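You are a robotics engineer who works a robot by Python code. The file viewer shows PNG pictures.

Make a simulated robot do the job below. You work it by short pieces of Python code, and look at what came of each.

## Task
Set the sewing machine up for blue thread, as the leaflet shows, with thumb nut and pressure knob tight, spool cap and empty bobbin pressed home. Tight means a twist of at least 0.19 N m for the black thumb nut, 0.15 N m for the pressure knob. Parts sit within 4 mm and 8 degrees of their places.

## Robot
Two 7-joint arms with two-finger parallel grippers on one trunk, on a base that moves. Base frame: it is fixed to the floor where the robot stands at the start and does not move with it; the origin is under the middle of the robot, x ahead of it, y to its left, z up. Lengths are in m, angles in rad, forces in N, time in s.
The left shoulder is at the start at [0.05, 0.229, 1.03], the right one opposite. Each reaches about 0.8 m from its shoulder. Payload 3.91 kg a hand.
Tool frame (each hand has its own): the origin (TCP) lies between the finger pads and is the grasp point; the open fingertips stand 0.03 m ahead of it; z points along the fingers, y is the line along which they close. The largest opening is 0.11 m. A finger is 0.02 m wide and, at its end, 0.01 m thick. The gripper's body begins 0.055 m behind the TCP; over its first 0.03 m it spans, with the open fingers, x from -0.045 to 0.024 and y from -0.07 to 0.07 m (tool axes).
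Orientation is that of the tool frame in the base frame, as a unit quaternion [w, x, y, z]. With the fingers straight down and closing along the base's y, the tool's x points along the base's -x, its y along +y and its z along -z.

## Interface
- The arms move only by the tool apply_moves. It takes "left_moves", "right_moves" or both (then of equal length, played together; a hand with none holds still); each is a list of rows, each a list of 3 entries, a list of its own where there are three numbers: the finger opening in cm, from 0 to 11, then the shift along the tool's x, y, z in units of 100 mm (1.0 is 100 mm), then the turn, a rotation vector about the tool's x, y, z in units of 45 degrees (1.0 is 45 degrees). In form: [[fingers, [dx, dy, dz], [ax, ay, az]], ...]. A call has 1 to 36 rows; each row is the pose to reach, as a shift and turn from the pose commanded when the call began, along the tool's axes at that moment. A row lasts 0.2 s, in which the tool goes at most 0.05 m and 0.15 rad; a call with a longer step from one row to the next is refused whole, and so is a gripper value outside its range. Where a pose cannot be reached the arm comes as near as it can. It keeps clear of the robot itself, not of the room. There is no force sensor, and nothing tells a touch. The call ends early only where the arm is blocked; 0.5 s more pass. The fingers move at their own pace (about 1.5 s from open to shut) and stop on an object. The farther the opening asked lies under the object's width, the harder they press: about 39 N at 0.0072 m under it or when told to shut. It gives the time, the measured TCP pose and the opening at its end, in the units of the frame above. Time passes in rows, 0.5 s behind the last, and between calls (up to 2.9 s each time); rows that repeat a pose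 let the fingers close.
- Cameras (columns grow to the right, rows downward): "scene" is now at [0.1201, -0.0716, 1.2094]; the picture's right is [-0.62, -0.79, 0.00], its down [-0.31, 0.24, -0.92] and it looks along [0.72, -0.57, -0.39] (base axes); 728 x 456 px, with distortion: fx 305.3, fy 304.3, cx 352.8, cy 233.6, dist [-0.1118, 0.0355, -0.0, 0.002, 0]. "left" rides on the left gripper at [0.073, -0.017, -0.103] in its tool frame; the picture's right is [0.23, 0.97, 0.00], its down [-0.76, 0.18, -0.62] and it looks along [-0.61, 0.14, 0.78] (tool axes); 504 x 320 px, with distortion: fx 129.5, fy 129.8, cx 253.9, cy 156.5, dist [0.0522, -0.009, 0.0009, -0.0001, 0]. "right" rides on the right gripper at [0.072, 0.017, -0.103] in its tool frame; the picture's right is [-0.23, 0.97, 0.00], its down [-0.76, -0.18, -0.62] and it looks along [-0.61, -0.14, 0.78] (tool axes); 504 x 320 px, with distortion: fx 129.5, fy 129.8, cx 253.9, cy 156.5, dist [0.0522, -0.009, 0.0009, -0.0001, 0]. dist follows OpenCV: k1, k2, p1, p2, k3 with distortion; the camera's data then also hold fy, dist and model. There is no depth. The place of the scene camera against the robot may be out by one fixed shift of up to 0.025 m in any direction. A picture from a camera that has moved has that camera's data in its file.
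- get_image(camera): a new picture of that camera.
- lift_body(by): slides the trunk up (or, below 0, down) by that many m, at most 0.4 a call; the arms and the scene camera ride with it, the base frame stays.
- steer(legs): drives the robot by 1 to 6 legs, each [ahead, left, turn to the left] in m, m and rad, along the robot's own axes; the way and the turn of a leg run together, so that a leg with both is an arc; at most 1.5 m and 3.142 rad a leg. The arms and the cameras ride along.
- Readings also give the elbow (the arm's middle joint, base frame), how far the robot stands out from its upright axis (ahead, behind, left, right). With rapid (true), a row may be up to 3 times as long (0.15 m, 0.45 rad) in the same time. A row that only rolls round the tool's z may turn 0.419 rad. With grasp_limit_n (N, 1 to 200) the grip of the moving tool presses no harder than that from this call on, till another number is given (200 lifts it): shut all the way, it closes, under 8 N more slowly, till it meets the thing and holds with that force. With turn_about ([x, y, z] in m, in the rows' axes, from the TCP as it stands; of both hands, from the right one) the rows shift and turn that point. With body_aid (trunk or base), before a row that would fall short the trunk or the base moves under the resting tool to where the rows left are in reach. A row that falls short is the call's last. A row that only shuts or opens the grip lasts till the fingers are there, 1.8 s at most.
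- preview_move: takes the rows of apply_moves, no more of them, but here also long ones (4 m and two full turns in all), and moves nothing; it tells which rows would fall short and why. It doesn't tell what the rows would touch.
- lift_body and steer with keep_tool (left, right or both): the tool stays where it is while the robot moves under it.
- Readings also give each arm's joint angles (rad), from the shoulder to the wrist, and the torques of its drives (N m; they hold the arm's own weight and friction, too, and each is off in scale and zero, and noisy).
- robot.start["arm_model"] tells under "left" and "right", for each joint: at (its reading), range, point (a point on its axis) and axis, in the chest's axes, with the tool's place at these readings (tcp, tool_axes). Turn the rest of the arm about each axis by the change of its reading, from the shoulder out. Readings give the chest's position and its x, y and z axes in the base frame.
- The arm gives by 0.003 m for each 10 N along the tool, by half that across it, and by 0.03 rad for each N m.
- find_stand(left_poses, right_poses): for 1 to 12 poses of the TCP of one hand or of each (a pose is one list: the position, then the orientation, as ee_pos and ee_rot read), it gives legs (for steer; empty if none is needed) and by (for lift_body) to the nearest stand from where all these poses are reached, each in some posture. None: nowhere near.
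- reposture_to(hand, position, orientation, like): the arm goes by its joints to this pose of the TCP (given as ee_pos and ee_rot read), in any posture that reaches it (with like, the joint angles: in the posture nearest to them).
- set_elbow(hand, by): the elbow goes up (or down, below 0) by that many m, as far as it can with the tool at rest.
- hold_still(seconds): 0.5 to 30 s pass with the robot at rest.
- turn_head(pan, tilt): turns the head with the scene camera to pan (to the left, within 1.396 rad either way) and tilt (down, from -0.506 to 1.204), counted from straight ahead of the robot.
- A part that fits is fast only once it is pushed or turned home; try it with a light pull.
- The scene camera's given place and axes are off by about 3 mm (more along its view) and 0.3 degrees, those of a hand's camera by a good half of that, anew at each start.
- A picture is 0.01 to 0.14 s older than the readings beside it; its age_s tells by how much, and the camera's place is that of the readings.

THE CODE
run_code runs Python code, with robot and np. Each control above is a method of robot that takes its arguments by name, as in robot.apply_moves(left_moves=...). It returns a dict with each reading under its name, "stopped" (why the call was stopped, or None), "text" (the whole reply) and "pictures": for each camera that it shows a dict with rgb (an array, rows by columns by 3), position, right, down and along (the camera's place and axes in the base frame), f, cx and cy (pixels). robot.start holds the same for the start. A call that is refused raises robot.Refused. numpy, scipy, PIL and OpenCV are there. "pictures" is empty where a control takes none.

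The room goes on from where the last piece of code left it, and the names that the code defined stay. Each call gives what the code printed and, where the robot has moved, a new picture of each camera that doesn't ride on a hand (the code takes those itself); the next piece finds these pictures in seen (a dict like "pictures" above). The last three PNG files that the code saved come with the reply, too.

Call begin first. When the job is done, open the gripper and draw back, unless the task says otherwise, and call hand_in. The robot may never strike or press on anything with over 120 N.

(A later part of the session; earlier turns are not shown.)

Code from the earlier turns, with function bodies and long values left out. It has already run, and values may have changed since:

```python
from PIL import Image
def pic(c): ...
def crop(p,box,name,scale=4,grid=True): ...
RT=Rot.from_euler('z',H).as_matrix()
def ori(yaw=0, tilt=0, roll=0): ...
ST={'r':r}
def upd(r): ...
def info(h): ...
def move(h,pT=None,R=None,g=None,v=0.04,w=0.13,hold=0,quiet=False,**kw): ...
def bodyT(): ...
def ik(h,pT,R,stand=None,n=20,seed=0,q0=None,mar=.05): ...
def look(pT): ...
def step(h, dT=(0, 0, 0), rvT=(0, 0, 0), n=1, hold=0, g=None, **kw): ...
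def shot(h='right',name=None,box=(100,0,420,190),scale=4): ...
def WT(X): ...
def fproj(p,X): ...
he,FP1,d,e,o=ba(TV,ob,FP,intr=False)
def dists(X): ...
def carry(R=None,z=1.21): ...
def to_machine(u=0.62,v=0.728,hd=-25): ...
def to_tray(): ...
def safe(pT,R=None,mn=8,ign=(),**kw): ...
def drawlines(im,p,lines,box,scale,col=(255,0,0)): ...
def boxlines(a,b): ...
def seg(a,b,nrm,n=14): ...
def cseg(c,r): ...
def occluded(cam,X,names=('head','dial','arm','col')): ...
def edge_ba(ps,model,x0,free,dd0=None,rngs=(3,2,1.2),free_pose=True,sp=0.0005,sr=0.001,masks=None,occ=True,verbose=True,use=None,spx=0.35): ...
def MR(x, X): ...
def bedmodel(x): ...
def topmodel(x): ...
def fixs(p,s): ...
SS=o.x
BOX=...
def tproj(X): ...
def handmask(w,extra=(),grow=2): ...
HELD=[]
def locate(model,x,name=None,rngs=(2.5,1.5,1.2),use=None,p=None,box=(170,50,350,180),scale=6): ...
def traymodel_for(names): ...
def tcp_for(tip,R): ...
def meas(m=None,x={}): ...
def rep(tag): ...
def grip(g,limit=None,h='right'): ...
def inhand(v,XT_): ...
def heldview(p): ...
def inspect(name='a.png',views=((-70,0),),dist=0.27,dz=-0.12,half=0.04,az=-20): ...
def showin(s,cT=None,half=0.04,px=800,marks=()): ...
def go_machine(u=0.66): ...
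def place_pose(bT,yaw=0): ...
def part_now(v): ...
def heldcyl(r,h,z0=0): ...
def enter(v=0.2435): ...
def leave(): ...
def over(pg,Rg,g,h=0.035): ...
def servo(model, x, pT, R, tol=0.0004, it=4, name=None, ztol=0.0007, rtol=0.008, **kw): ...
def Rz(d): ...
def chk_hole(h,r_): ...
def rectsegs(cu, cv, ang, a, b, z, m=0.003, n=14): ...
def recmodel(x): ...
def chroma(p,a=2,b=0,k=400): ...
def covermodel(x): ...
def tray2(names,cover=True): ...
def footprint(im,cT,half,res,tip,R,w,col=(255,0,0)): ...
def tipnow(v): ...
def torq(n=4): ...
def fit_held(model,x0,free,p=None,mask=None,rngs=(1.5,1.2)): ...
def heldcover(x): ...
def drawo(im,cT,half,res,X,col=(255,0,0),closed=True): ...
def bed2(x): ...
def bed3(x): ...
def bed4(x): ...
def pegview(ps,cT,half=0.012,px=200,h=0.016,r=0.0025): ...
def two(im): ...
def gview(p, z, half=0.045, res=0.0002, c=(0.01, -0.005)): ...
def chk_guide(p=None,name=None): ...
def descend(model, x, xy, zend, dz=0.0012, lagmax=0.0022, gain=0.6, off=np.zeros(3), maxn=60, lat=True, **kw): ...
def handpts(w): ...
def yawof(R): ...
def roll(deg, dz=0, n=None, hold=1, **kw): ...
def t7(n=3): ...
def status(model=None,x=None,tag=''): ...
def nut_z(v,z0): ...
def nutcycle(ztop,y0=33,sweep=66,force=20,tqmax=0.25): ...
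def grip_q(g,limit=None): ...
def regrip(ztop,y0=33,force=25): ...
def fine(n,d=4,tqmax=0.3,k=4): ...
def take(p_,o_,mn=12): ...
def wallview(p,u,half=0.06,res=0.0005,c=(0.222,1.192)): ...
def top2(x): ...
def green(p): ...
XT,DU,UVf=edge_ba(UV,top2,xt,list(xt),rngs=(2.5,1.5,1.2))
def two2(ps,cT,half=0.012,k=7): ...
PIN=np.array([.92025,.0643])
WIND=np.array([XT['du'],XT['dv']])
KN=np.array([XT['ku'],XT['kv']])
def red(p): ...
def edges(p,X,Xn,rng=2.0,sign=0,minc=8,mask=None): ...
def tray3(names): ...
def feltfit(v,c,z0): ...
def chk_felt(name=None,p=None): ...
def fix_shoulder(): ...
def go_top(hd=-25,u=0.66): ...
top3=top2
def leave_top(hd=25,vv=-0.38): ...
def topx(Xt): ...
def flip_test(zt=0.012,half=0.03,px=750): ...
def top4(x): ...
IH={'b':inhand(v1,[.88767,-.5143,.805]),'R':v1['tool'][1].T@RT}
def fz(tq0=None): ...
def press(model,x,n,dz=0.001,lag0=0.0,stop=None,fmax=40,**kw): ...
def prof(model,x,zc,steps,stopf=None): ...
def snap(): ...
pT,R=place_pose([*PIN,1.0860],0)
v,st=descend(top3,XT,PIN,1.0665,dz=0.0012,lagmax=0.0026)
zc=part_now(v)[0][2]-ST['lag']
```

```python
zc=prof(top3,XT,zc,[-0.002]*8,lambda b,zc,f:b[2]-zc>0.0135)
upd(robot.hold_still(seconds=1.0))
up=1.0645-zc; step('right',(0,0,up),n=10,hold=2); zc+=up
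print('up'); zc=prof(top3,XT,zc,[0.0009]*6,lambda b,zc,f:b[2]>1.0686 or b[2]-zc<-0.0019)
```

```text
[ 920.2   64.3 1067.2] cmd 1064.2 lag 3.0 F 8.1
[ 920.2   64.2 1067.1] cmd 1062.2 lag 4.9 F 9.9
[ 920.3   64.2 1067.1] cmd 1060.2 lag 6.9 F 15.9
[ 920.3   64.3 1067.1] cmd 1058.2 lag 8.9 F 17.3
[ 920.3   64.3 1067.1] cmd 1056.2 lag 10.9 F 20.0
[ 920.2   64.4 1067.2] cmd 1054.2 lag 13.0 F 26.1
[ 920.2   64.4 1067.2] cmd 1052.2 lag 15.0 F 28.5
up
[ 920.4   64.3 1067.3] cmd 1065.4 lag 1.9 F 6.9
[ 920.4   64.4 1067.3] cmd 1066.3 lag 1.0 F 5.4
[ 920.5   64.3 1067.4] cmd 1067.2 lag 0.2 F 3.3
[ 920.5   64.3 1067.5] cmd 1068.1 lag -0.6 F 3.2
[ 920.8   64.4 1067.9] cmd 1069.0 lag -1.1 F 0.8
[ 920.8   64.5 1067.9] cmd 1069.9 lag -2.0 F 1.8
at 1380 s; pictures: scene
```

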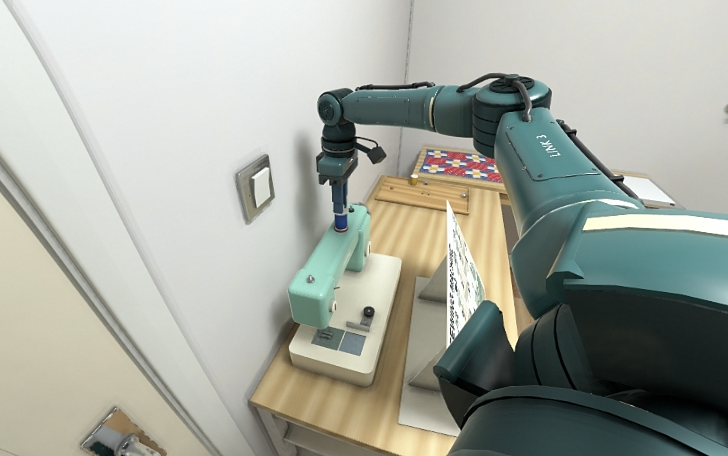

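```python
for d in (2,-4,4,-2):
    roll(d); tq=t7(3); v=locate(top3,XT); b=part_now(v)[0]
    print('yaw %.1f'%yawof(v['tool'][1]),(b*1000).round(1),'lag %.1f'%((b[2]-zc)*1000),'t7 %.3f'%tq,'F %.1f'%fz())
v=locate(top3,XT,name='a.png',box=(200,70,310,170),scale=9)
```

```text
yaw -2.4 [ 920.9   64.3 1067.8] lag -2.1 t7 0.050 F 0.3
yaw 1.3 [ 920.7   64.4 1067.9] lag -2.0 t7 -0.007 F 0.2
yaw -2.7 [ 920.8   64.3 1067.8] lag -2.1 t7 0.033 F -0.8
yaw -0.7 [ 920.8   64.4 1068. ] lag -1.9 t7 -0.027 F -0.4
at 1385 s; pictures: scene, a.png
```

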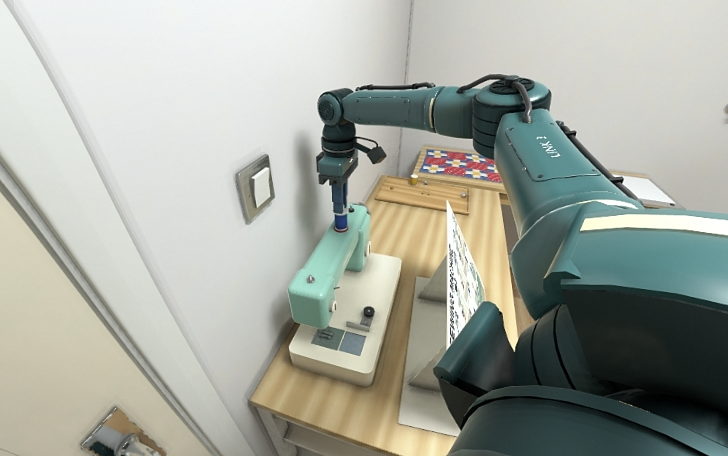

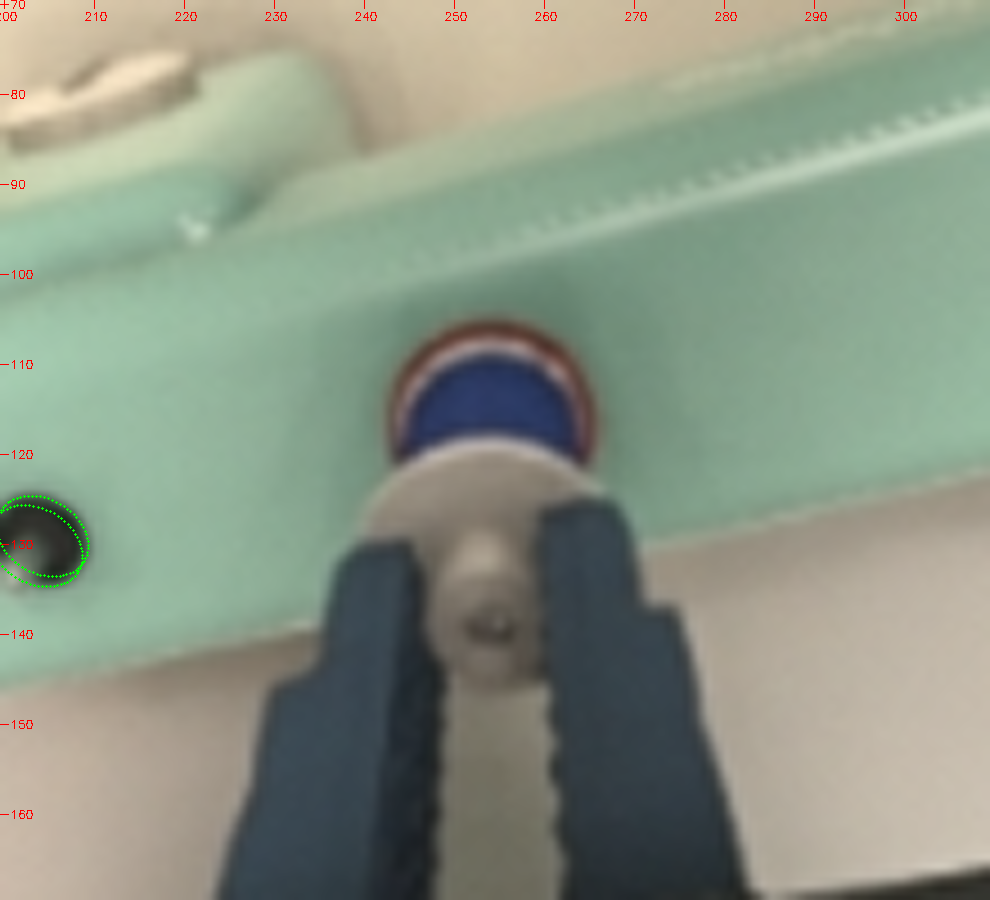

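```python
for d in (15,-30,30,-15):
    roll(d); tq=t7(3); v=locate(top3,XT); b=part_now(v)[0]
    print('yaw %.1f'%yawof(v['tool'][1]),(b*1000).round(1),'lag %.1f'%((b[2]-zc)*1000),'t7 %.3f'%tq,'F %.1f'%fz())
v=locate(top3,XT,name='a.png',box=(200,70,310,170),scale=9)
```

```text
yaw -15.4 [ 920.    64.4 1067.9] lag -2.0 t7 0.053 F -1.9
yaw 14.1 [ 918.5   64.  1068.3] lag -1.6 t7 0.017 F -5.1
yaw -15.4 [ 919.3   64.5 1068.3] lag -1.6 t7 0.020 F -3.0
yaw -0.6 [ 919.5   64.4 1068.3] lag -1.6 t7 0.017 F -3.2
at 1391 s; pictures: scene, a.png
```

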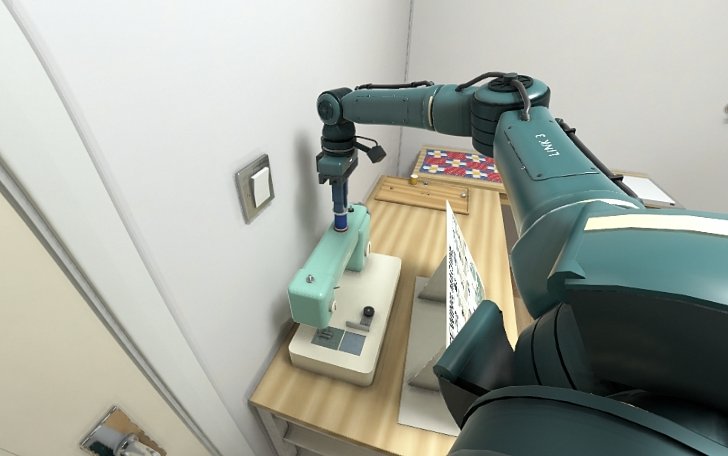

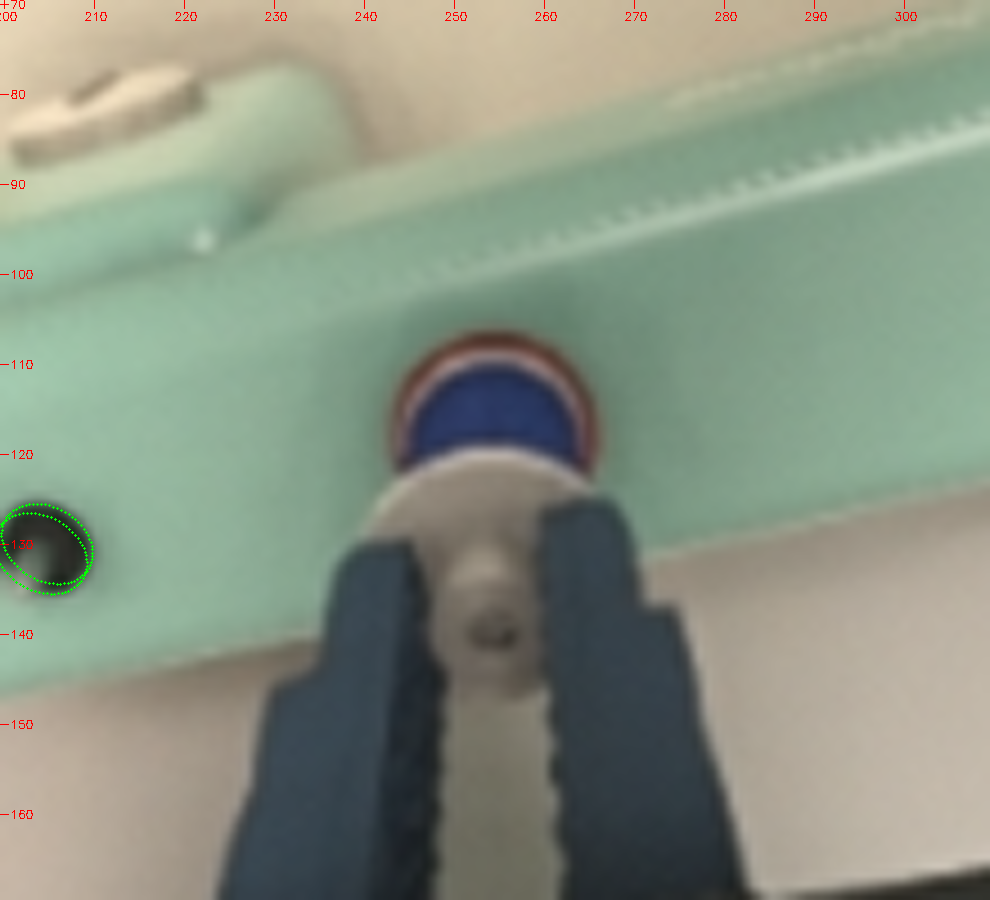

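```python
ims=[]; snap()
for k in range(8):
    zc=prof(top3,XT,zc,[0.0005]); v=snap()
    if part_now(v)[0][2]>1.0705: break
Image.fromarray(np.hstack(ims[-5:])).save('a.png')
```

```text
[ 919.4   64.5 1068.4] cmd 1070.4 lag -2.0 F -5.3
[ 919.4   64.4 1068.4] cmd 1070.9 lag -2.5 F -5.5
[ 919.4   64.4 1068.4] cmd 1071.4 lag -3.0 F -4.9
[ 919.3   65.1 1071. ] cmd 1071.9 lag -0.9 F 0.8
at 1394 s; pictures: scene, a.png
```

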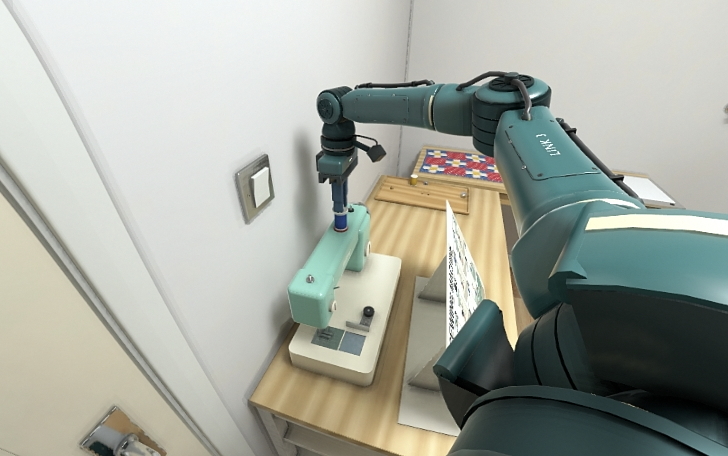

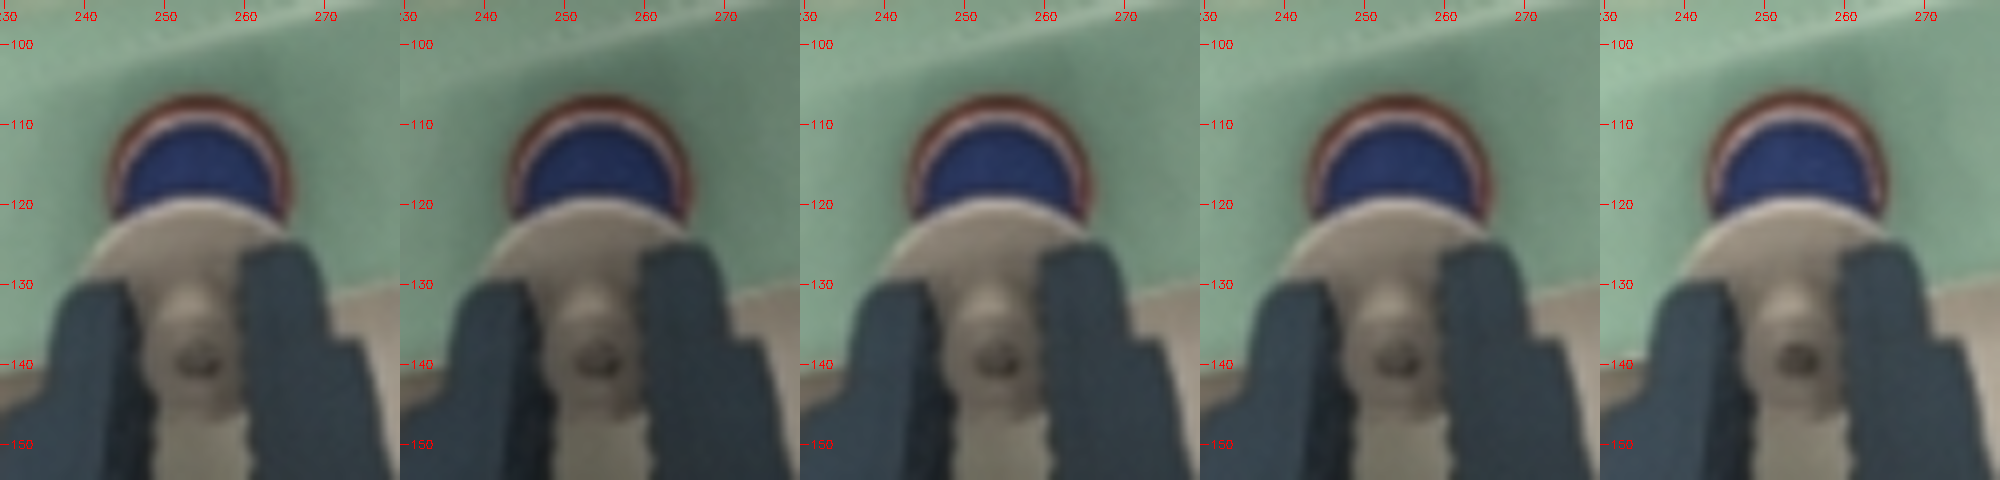

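```python
IH['b']=IH['b']+np.array([-0.00095,0,0]); 
step('right',(0,0,0.026),n=7,hold=1)
pT,R=place_pose([*PIN,1.0860],0)
step('right',(0,0,-0.010),n=3,hold=1)
v=servo(top3,XT,pT,R,tol=0.0003,it=5,name='a.png'); print((part_now(v)[0]*1000).round(1),part_now(v)[1].round(4))
TQ0=torq(3)
v,st=descend(top3,XT,PIN,1.0665,dz=0.0012,lagmax=0.0026); print(st,'F %.1f'%fz())
zc=part_now(v)[0][2]-ST['lag']
if part_now(v)[0][2]<1.0690:
    zc=prof(top3,XT,zc,[-0.002]*9,lambda b,zc,f:b[2]-zc>0.0135)
    upd(robot.hold_still(seconds=1.0))
    up=1.0650-zc; step('right',(0,0,up),n=10,hold=2); zc+=up
    print('up'); zc=prof(top3,XT,zc,[0.0007]*8,lambda b,zc,f:b[2]>1.0690 or b[2]-zc<-0.0018)
v=locate(top3,XT,name='b.png',box=(200,70,310,170),scale=9)
```

```text
err mm [ 0.75 -0.34 -1.82] mrad [-0.4 -3.6  3.4] corr [ 0.1 -0.5  0.2]
 err mm [-0.04  0.4  -0.11] mrad [-0.2 -4.4  3.9] corr [ 0.6 -0.1  0. ]
 err mm [ 0.51 -0.52 -0.1 ] mrad [-0.2 -4.1  3.6] corr [ 0.9 -0.1 -1. ]
 err mm [ 0.53 -0.4  -0.21] mrad [-0.4 -3.8  3.6] corr [ 0.9 -0.1 -1. ]
 err mm [-1.03  0.22  1.11] mrad [-0.2 -4.7  3.9] corr [ 0.4 -0.1  0.5]
[ 921.3   64.1 1084.9] [ 0.0047 -0.0002  1.    ]
1085.0(-0.8,0.2|0.0) 1084.0(-0.7,0.4|0.2) 1083.1(-0.2,-0.0|0.5) 1081.7(-0.4,-0.0|0.3) 1080.6(-0.4,-0.1|0.3) 1079.1(0.5,0.2|0.1) 1078.0(0.5,0.1|0.2) 1076.7(-0.2,-0.1|0.1) 1075.8(-0.4,-0.3|0.3) 1074.0(0.1,-0.1|-0.2) 1073.1(0.0,-0.1|0.1) 1072.5(0.0,-0.1|0.6) 1071.5(-0.1,-0.1|0.9) 1069.9(-0.1,-0.0|0.5) 1068.7(-0.1,0.0|0.5) 1068.0(0.5,0.1|0.9) 1067.9(0.4,-0.0|1.7)
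False F 2.7
[ 920.    64.3 1067.7] cmd 1064.2 lag 3.5 F 5.5
[ 920.2   64.3 1067.6] cmd 1062.2 lag 5.4 F 11.3
[ 920.3   64.3 1067.5] cmd 1060.2 lag 7.3 F 12.6
[ 920.3   64.4 1067.5] cmd 1058.2 lag 9.3 F 18.3
[ 920.3   64.4 1067.5] cmd 1056.2 lag 11.3 F 19.3
[ 920.4   64.3 1067.1] cmd 1054.2 lag 12.9 F 22.1
[ 920.4   64.3 1067.1] cmd 1052.2 lag 14.9 F 25.9
up
[ 920.4   64.4 1067.4] cmd 1065.7 lag 1.7 F 4.8
[ 920.5   64.4 1067.8] cmd 1066.4 lag 1.4 F 4.4
[ 920.4   64.5 1068. ] cmd 1067.1 lag 0.9 F 4.1
[ 920.5   64.4 1067.9] cmd 1067.8 lag 0.1 F 0.4
[ 920.5   64.4 1067.9] cmd 1068.5 lag -0.6 F 2.0
[ 920.5   64.5 1067.9] cmd 1069.2 lag -1.3 F -1.1
[ 920.5   64.4 1067.9] cmd 1069.9 lag -2.0 F -4.1
at 1419 s; pictures: scene, a.png, b.png
```

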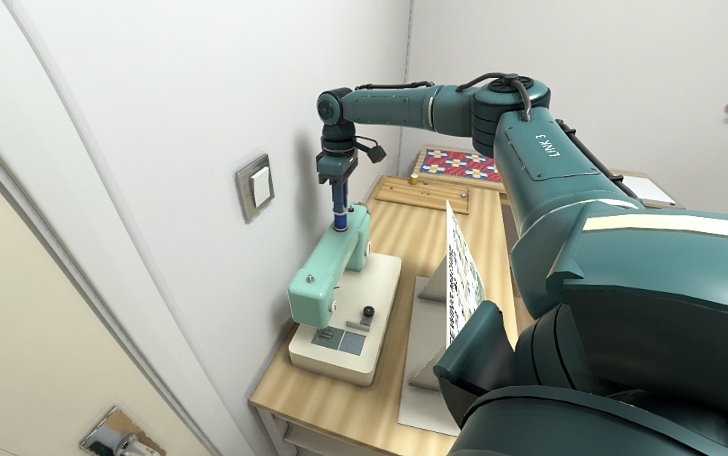

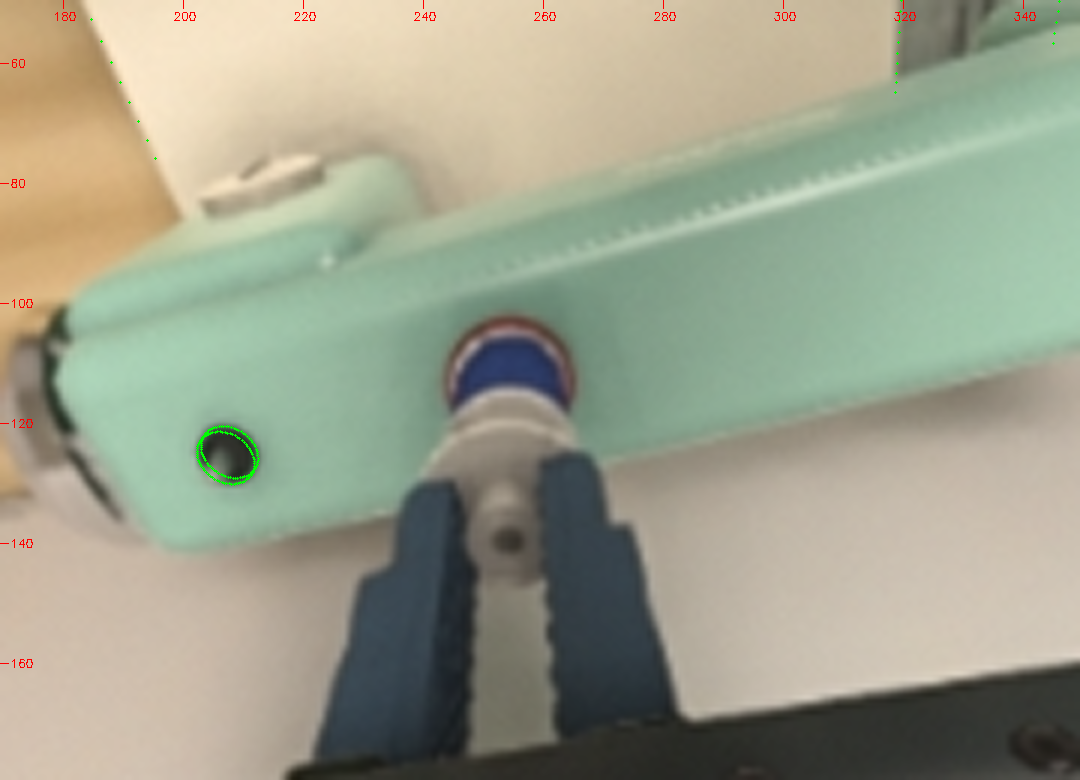

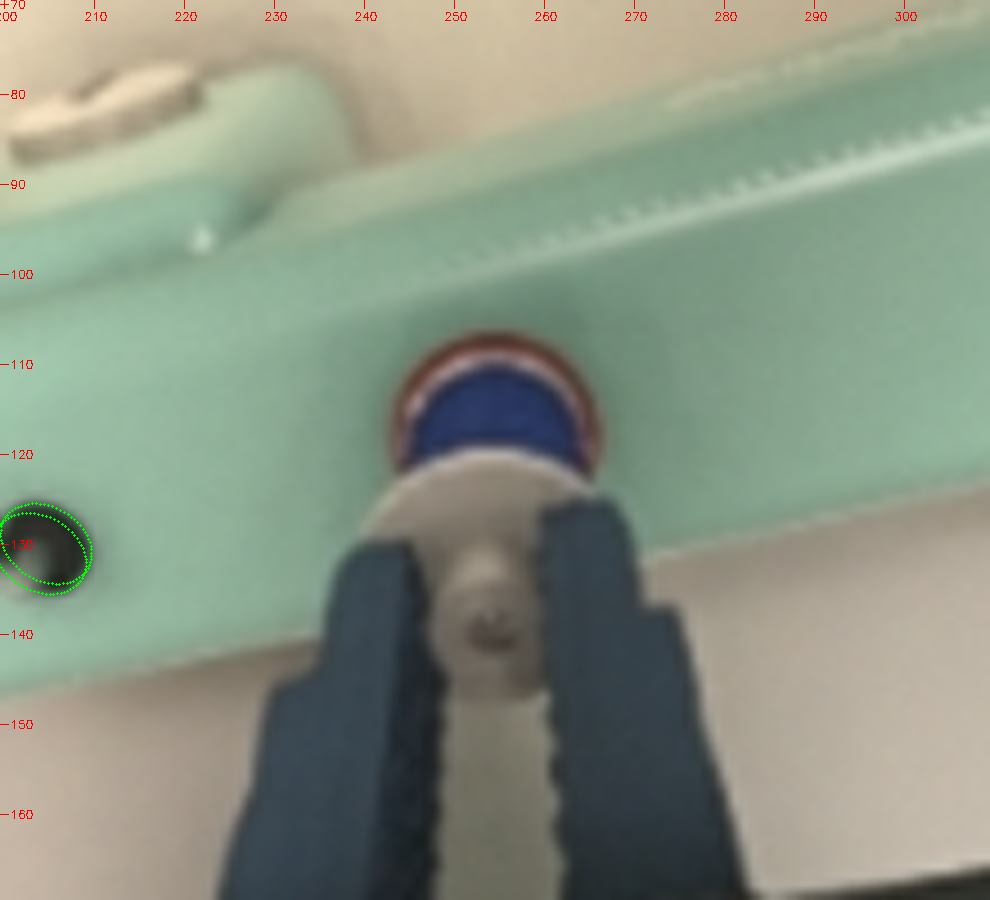

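```python
zc=prof(top3,XT,zc,[-0.001,-0.001,-0.001,-0.001])
grip(2.6)
step('right',(0,0,0.03),n=6,hold=1); HELD[:]=[]
v=locate(top3,XT,name='a.png',box=(200,70,310,170),scale=9); print((tipnow(v)*1000).round(1))
s=fixs(pic('scene'),SS); uv=fproj(s,WT(np.array([[*PIN,1.068]])))[0]; x0,y0=int(uv[0])-25,int(uv[1])-25
Image.fromarray(crop(s,(x0,y0,x0+50,y0+55),None,16)).save('b.png')
print(BOX)
```

```text
[ 920.4   64.4 1068. ] cmd 1068.9 lag -0.9 F -2.9
[ 920.4   64.4 1067.9] cmd 1067.9 lag -0.0 F -0.6
[ 920.4   64.4 1068. ] cmd 1066.9 lag 1.1 F 2.3
[ 920.5   64.3 1067.8] cmd 1065.9 lag 1.9 F 4.7
width 0.0256
[ 920.1   63.7 1100.7]
{'head': ([0.881, 0.217, 0.913], [0.958, 0.273, 1.023]), 'dial': ([0.871, 0.232, 0.952], [0.885, 0.256, 0.976]), 'tpin': ([0.867, 0.223, 0.997], [0.885, 0.231, 1.005]), 'arm': ([0.886, -0.05, 0.967], [0.955, 0.22, 1.023]), 'col': ([0.858, -0.08, 0.857], [0.96, 0.03, 1.01]), 'wall': ([1.008, -2, 0], [1.2, 2, 3]), 'switch': ([0.995, 0.175, 1.148], [1.1, 0.265, 1.238]), 'pin': ([0.902, 0.046, 1.02], [0.938, 0.082, 1.082])}
at 1423 s; pictures: scene, a.png, b.png
```

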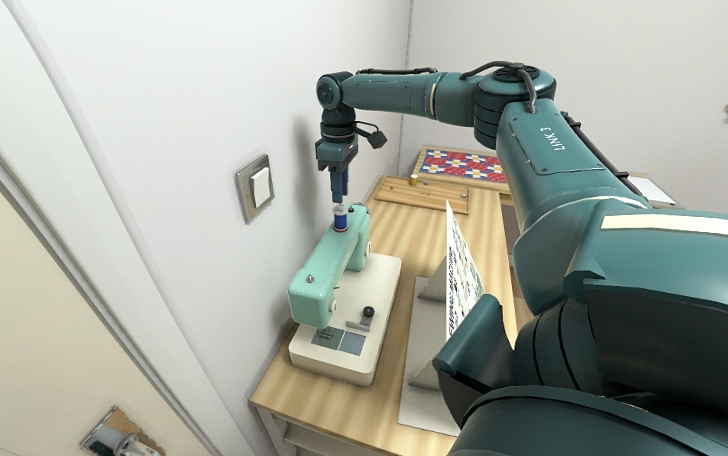

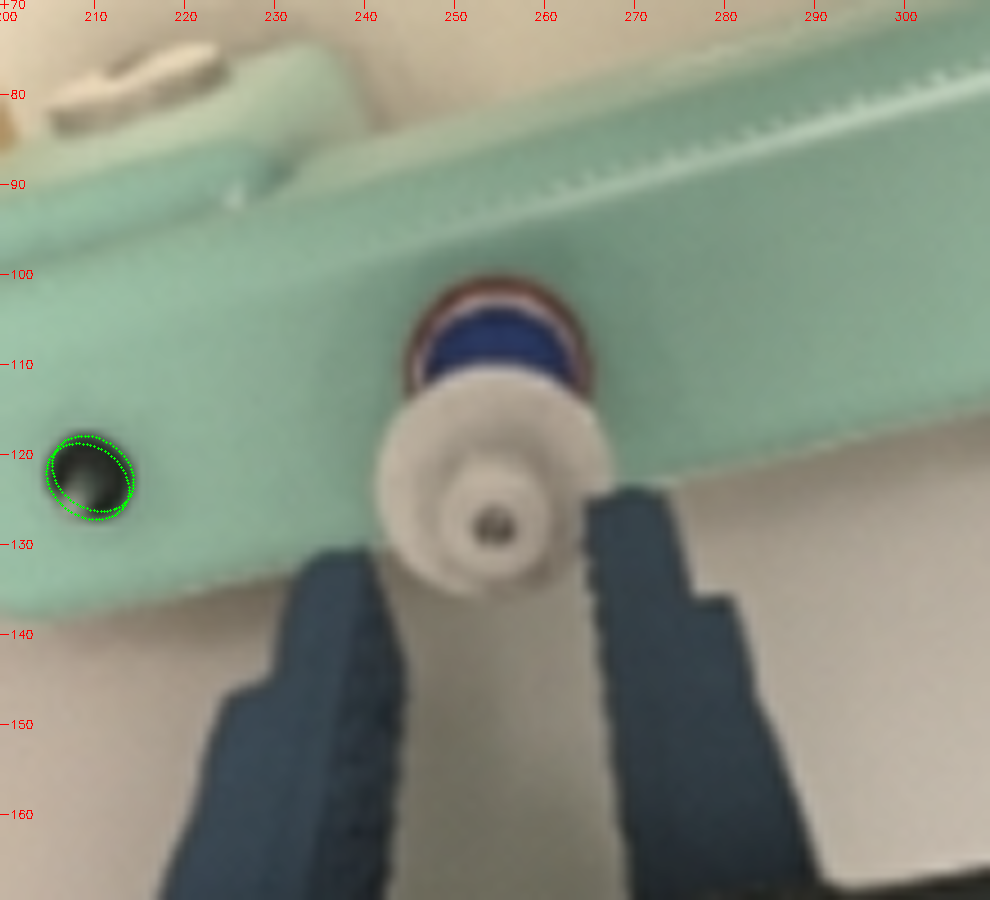

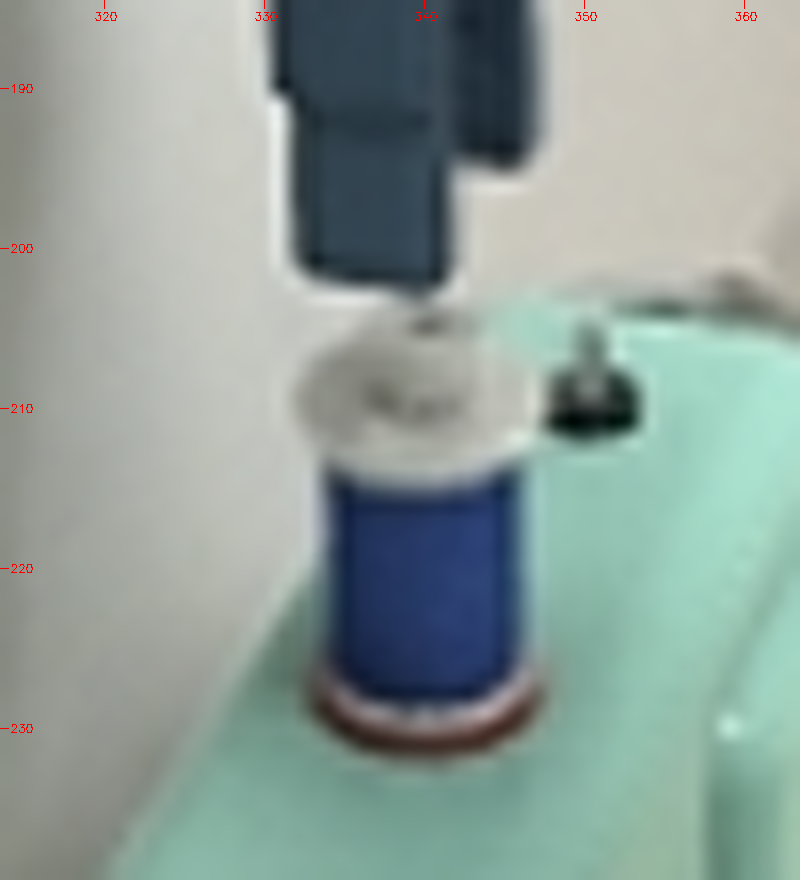

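```python
q0=np.array(ST['r']['right_joint angles']); print(bodyT(),q0)
for stand in [None,(0.66,0.728,-18,1.283),(0.66,0.728,-12,1.283),(0.66,0.728,-5,1.283),(0.66,0.728,-12,1.33)]:
    for nm,p in (('wind',[*WIND,1.058]),('windhi',[*WIND,1.12]),('knob',[*KN,1.06])):
        o=ik('right',p,ori(0,0,0),stand=stand,n=1,q0=q0)
        print(stand,nm,[(a[0].round(2),a[1].round(3),round(a[2],2)) for a in o])
print(ST['r']['stands out'])
```

```text
(array([0.661, 0.725]), np.float64(-25.4), 1.284) [ 1.955  1.023 -2.086  1.136  1.826 -1.491 -0.379]
None wind [(array([ 1.63,  0.79, -2.05,  0.48,  1.98, -1.41, -0.8 ]), array([0.727, 0.211, 1.288]), np.float64(0.44))]
None windhi [(array([ 1.75,  0.8 , -2.05,  0.49,  1.94, -1.52, -0.79]), array([0.723, 0.211, 1.317]), np.float64(0.45))]
None knob [(array([ 1.94,  1.07, -2.15,  1.83,  1.68, -1.28,  0.25]), array([0.635, 0.192, 1.333]), np.float64(0.41))]
(0.66, 0.728, -18, 1.283) wind [(array([ 1.74,  1.07, -2.11,  0.73,  1.92, -1.37, -0.72]), array([0.71 , 0.193, 1.3  ]), np.float64(0.46))]
(0.66, 0.728, -18, 1.283) windhi [(array([ 1.88,  1.08, -2.1 ,  0.73,  1.86, -1.51, -0.71]), array([0.705, 0.194, 1.323]), np.float64(0.46))]
(0.66, 0.728, -18, 1.283) knob [(array([ 2.02,  1.31, -2.19,  1.94,  1.61, -1.36,  0.27]), array([0.632, 0.186, 1.313]), np.float64(0.37))]
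(0.66, 0.728, -12, 1.283) wind [(array([ 1.86,  1.27, -2.2 ,  0.85,  1.87, -1.37, -0.69]), array([0.704, 0.187, 1.302]), np.float64(0.37))]
(0.66, 0.728, -12, 1.283) windhi [(array([ 2.02,  1.28, -2.16,  0.86,  1.77, -1.53, -0.67]), array([0.698, 0.187, 1.318]), np.float64(0.4))]
(0.66, 0.728, -12, 1.283) knob [(array([ 2.09,  1.53, -2.21,  2.01,  1.54, -1.45,  0.27]), array([0.627, 0.185, 1.287]), np.float64(0.35))]
(0.66, 0.728, -5, 1.283) wind [(array([ 2.04,  1.51, -2.24,  0.95,  1.71, -1.43, -0.67]), array([0.7  , 0.185, 1.288]), np.float64(0.33))]
(0.66, 0.728, -5, 1.283) windhi [(array([ 2.2 ,  1.51, -2.15,  0.95,  1.57, -1.62, -0.66]), array([0.697, 0.185, 1.294]), np.float64(0.38))]
(0.66, 0.728, -5, 1.283) knob [(array([ 2.16,  1.81, -2.18,  2.09,  1.44, -1.61,  0.23]), array([0.623, 0.195, 1.242]), np.float64(0.38))]
(0.66, 0.728, -12, 1.33) wind [(array([ 1.72,  1.23, -2.22,  0.81,  1.98, -1.25, -0.72]), array([0.717, 0.188, 1.336]), np.float64(0.34))]
(0.66, 0.728, -12, 1.33) windhi [(array([ 1.9 ,  1.28, -2.19,  0.86,  1.84, -1.41, -0.68]), array([0.702, 0.187, 1.353]), np.float64(0.38))]
(0.66, 0.728, -12, 1.33) knob [(array([ 1.97,  1.49, -2.26,  1.98,  1.48, -1.29,  0.28]), array([0.637, 0.184, 1.334]), np.float64(0.3))]
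[0.565, 0.295, 0.439, 0.551]
at 1423 s; pictures: none, as the robot has not moved
```

```python
leave_top(hd=40,vv=-0.40)
look([0.75,-0.63,0.81])
```

```text
off by 0.0042 0.004
clear mm {}
body (array([0.661, 0.76 ]), np.float64(-25.4), 1.2841) [0.408, 0.295, 0.439, 0.595]
body (array([0.106, 0.763]), np.float64(24.4), 1.2826) [0.408, 0.295, 0.438, 0.595]
body (array([ 0.118, -0.429]), np.float64(39.7), 1.2826) [0.408, 0.295, 0.438, 0.595]
body (array([ 0.148, -0.402]), np.float64(39.9), 1.2838) [0.409, 0.295, 0.438, 0.595]
right T [ 0.6692 -0.4638  1.2078] z [-0.005  0.004 -1.   ] y [-0.71   0.704  0.006] w 0.0257 q [ 2.3   1.39 -1.99  2.    1.82 -1.79  0.52] elb [ 0.571 -0.737  1.329]
at 1445 s; pictures: scene
```

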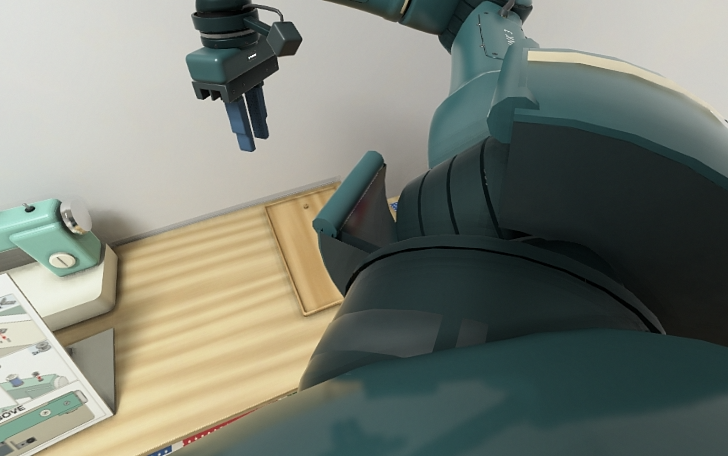

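```python
EB=np.array([0.7715,-0.6721]); Rg=ori(90,0,0); pg=tcp_for([*EB,0.8060],Rg)
q0=np.array(ST['r']['right_joint angles'])
for z,p in ((1.284,[pg[0]-0.01,pg[1],1.05]),(1.224,pg)):
    print([(a[0].round(2),a[1].round(3),round(a[2],2)) for a in ik('right',p,Rg,stand=(0.148,-0.402,39.9,z),n=1,q0=q0)])
over(pg,Rg,3.2,h=0.06); info('right')
tmod=tray3(['ebob','yspool','knob'])
v=locate(tmod,{},name='a.png'); print(v['dd'],(tipnow(v)*1000).round(1))
```

```text
[(array([ 2.19,  1.83, -2.17,  1.62,  1.42, -1.59, -1.04]), array([ 0.493, -0.808,  1.238]), np.float64(0.4))]
[(array([ 1.8 ,  1.52, -2.52,  1.37,  1.75, -0.88, -1.09]), array([ 0.556, -0.762,  1.215]), np.float64(0.05))]
right T [ 0.7721 -0.6733  0.8945] z [-0.001 -0.002 -1.   ] y [-1.     0.     0.001] w 0.0318 q [ 1.83  1.63 -2.31  1.46  1.61 -1.09 -1.05] elb [ 0.533 -0.787  1.223]
right T [ 0.7721 -0.6733  0.8945] z [-0.001 -0.002 -1.   ] y [-1.     0.     0.001] w 0.0318 q [ 1.83  1.63 -2.31  1.46  1.61 -1.09 -1.05] elb [ 0.533 -0.787  1.223]
Traceback (most recent call last):
  File "code46", line 19, in locate
    _,d,v=edge_ba([p],model,x,[],masks=[M],rngs=rngs,verbose=False,use=use,sp=0.0006)
          ~~~~~~~^^^^^^^^^^^^^^^^^^^^^^^^^^^^^^^^^^^^^^^^^^^^^^^^^^^^^^^^^^^^^^^^^^^^
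  File "code42", line 19, in edge_ba
    D=[]; C=model(x)
            ~~~~~^^^
  File "code98", line 11, in m
    C=m0(x)
  File "code46", line 41, in m
    c=PARTS[n]; C[n]=(*cseg(c[:3],c[3]),0,'far',10)
      ~~~~~^^^
KeyError: 'yspool'
at 1450 s; pictures: scene
```

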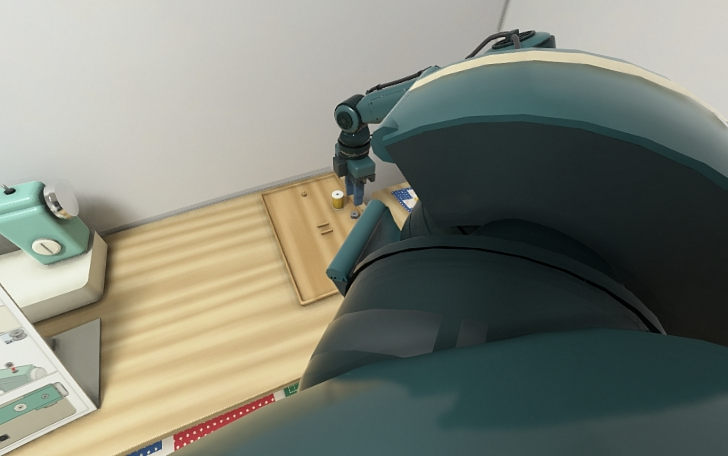

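```python
tmod=tray3(['ebob','knob'])
v=locate(tmod,{},name='a.png',box=(170,50,400,180),scale=5); print(v['dd'],(tipnow(v)*1000).round(1))
Image.fromarray(v['rgb']).resize((1512,960),Image.BICUBIC).save('b.png')
```

```text
[ 0.00090036  0.00056122 -0.00025637  0.00062426 -0.00004575  0.00006195] [ 773.4 -671.6  864.3]
at 1450 s; pictures: a.png, b.png
```

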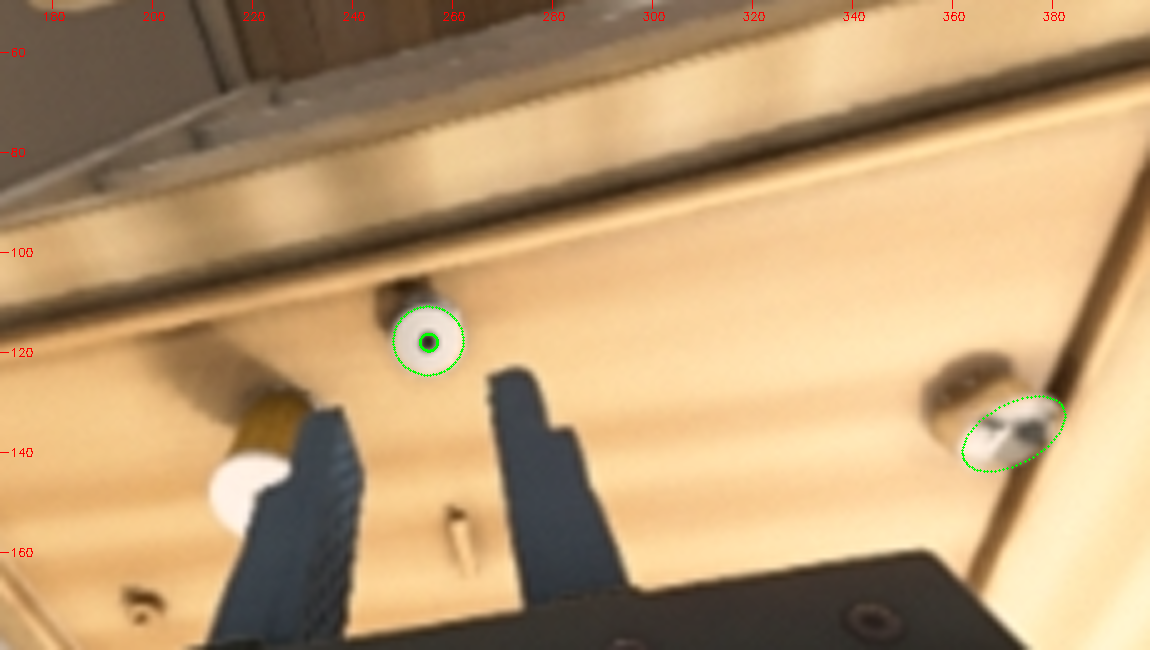

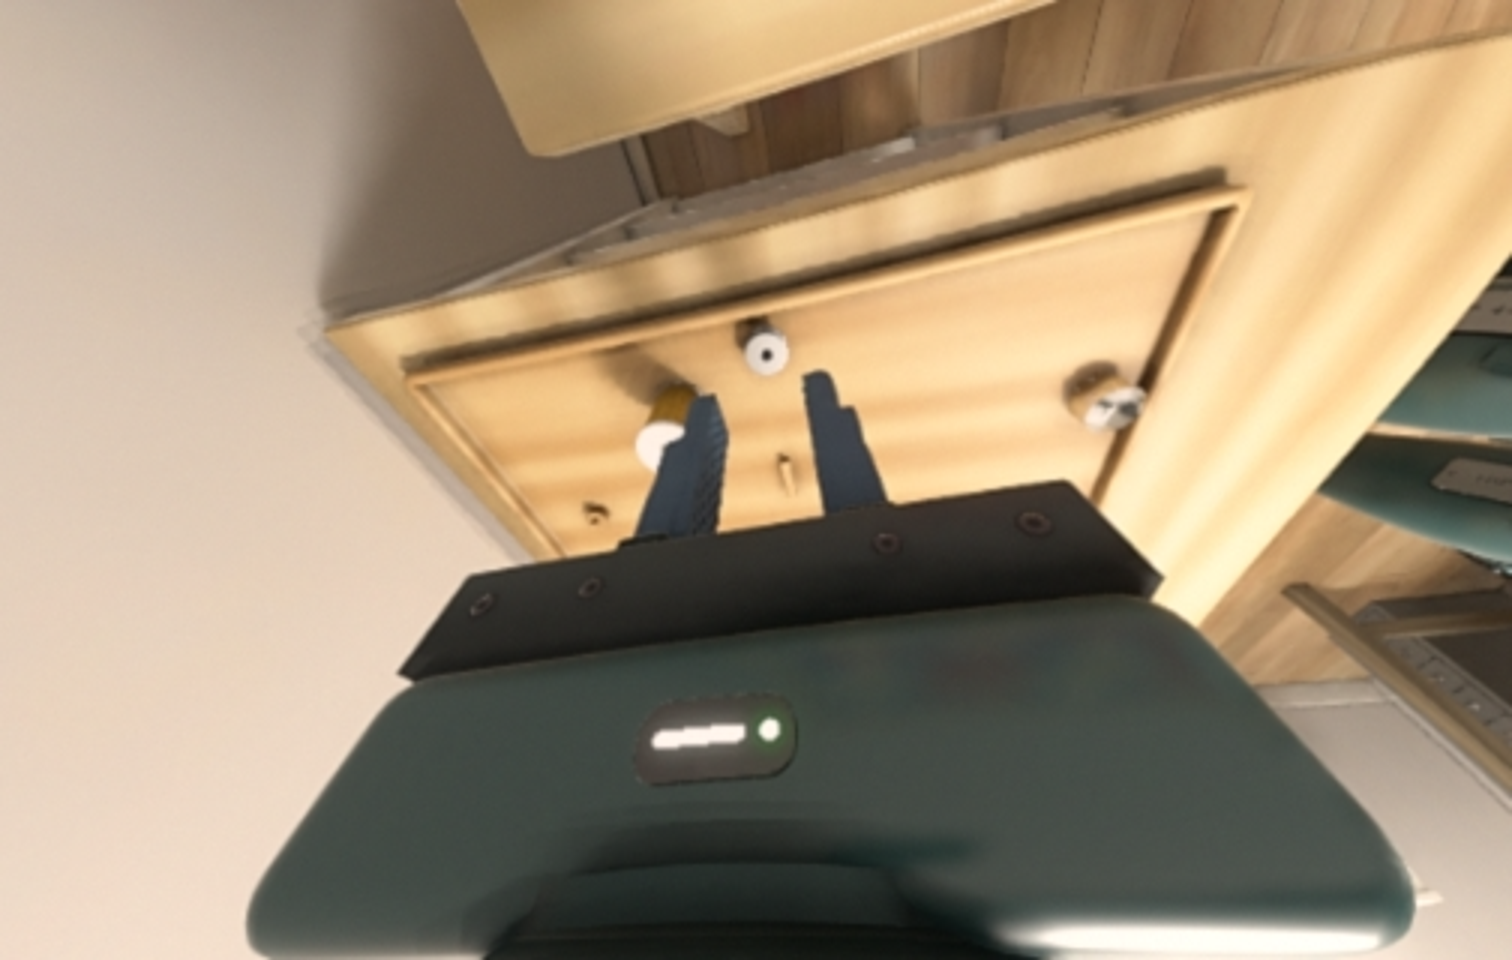

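```python
move('right',tcp_for([*EB,0.826],Rg),Rg,g=3.0,hold=1,quiet=True)
v=servo(tmod,{},tcp_for([*EB,0.822],Rg),Rg,tol=0.0004,it=4,name='a.png')
IH={'b':np.array([0,0,0.03]),'R':np.eye(3)}
TQ0=torq(3)
v,st=descend(tmod,{},EB,0.8075,dz=0.002,lagmax=0.0028)
v,st=descend(tmod,{},EB,0.8015,dz=0.001,lagmax=0.0022); print(st,'F %.1f'%fz())
v=locate(tmod,{},name='b.png',box=(200,90,310,170),scale=9); info('right')
```

```text
err mm [ 0.24 -0.09 -4.43] mrad [2.3 0.5 0.5] corr [ 0.5  0.6 -0. ]
 err mm [-0.19 -0.65 -0.19] mrad [ 1.7  1.2 -0.3] corr [0.8 0.3 0.4]
 err mm [-0.09 -0.73  0.05] mrad [1.6 0.9 0.3] corr [0.8 0.4 0.2]
 err mm [-0.06 -0.73 -0.02] mrad [1.2 0.2 0.6] corr [0.8 0.4 0.2]
822.2(-0.1,-0.6|0.0) 820.2(0.4,0.3|0.0) 818.6(-0.3,0.6|0.4) 816.0(0.2,-0.5|-0.1) 814.9(-0.5,-0.0|0.8) 812.3(-0.5,-0.4|0.2) 809.4(-0.5,-0.8|-0.8) 807.9(0.1,0.5|-0.3) 806.9(0.1,0.6|-0.3)
806.9(0.1,0.6|0.0) 806.0(-0.4,-0.5|0.0) 805.9(0.7,-0.0|0.9) 805.3(0.7,-0.1|1.4) 805.2(0.7,-0.1|2.3)
True F 4.9
right T [ 0.7695 -0.6733  0.8339] z [-0.001 -0.002 -1.   ] y [-1.     0.     0.001] w 0.0306 q [ 1.54  1.49 -2.3   1.35  1.77 -0.84 -1.09] elb [ 0.562 -0.759  1.226]
at 1460 s; pictures: scene, a.png, b.png
```

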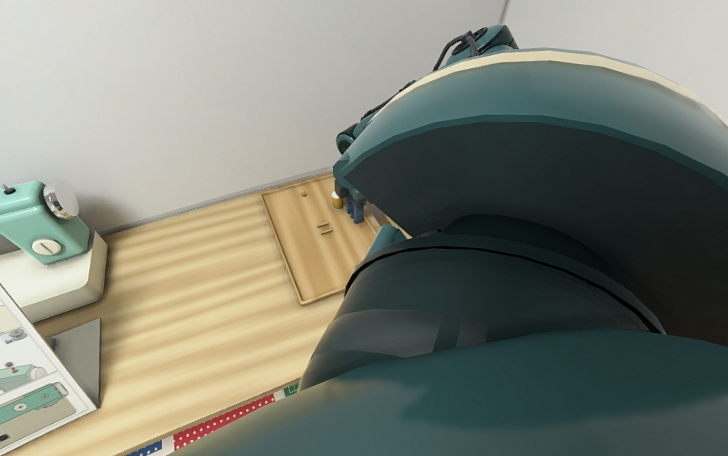

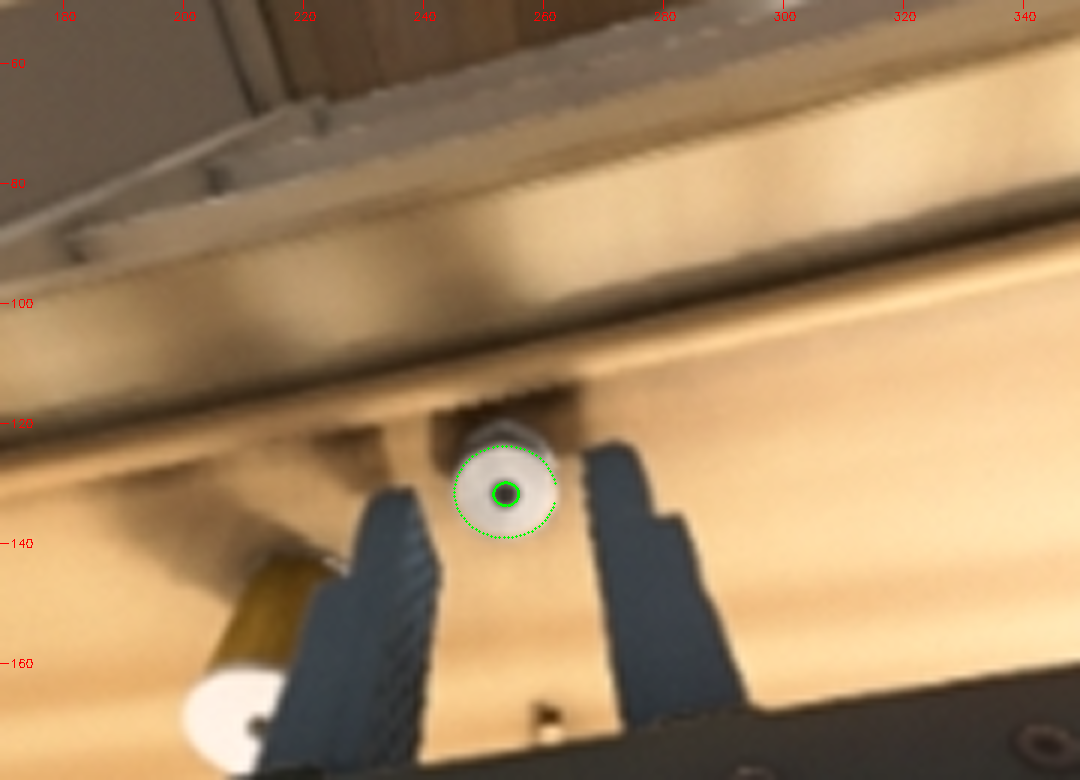

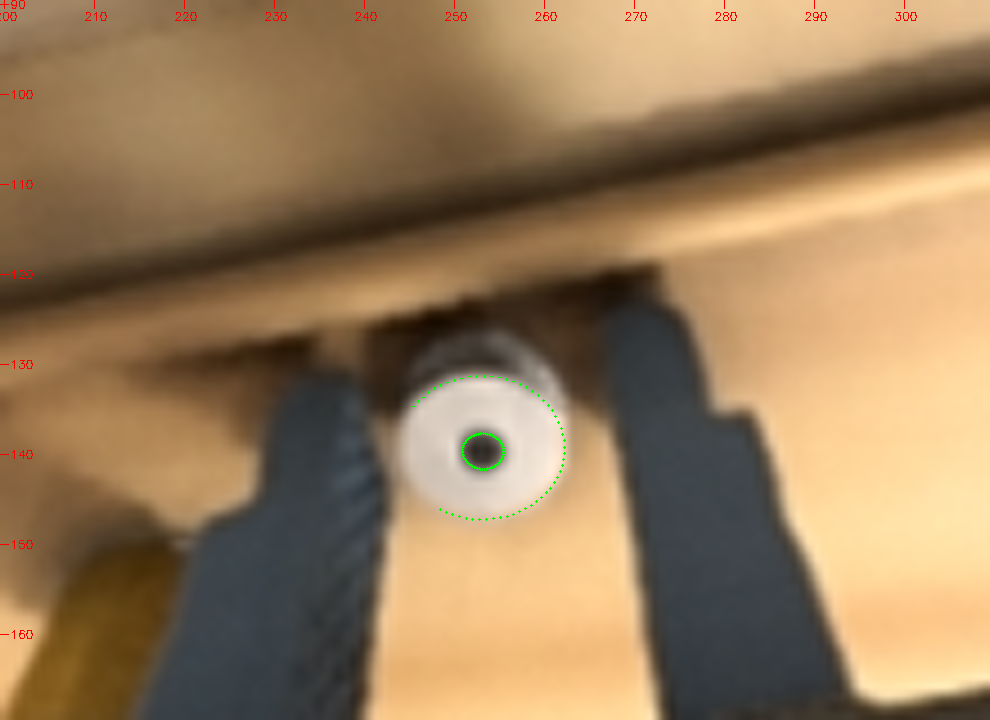

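```python
step('right',(0.0005,0,0.0026),n=2,hold=1)
v=locate(tmod,{}); print((tipnow(v)*1000).round(1))
grip(0,20)
v=locate(tmod,{},name='a.png',box=(200,90,310,170),scale=9); print((tipnow(v)*1000).round(1))
IH={'b':inhand(v,[*FP1['ebob'][:2],0.8051]),'R':v['tool'][1].T@RT@Rz(90)}; print(IH['b']*1000,IH['R'].round(3))
HELD[:]=heldcyl(0.0104,0.0103)
step('right',(0,0,0.03),n=6,hold=2)
print(ST['r']['right_gripper_width'])
print(chk_hole(0.0102,0.00254))
p=shot(); Image.fromarray(crop(p,(200,90,310,170),None,9)).save('b.png')
```

```text
[ 771.6 -672.3  806. ]
width 0.0194
[ 771.8 -672.4  806.3]
[-0.4287468   0.33718397 31.16602151] [[-1.    -0.001  0.002]
 [-0.001  1.    -0.   ]
 [-0.002 -0.    -1.   ]]
0.0194
circle [-0.04  0.05 10.2   2.54] n 72 med 0.11
[-0.00003662  0.00004669  0.0102      0.00254   ]
at 1464 s; pictures: scene, a.png, b.png
```

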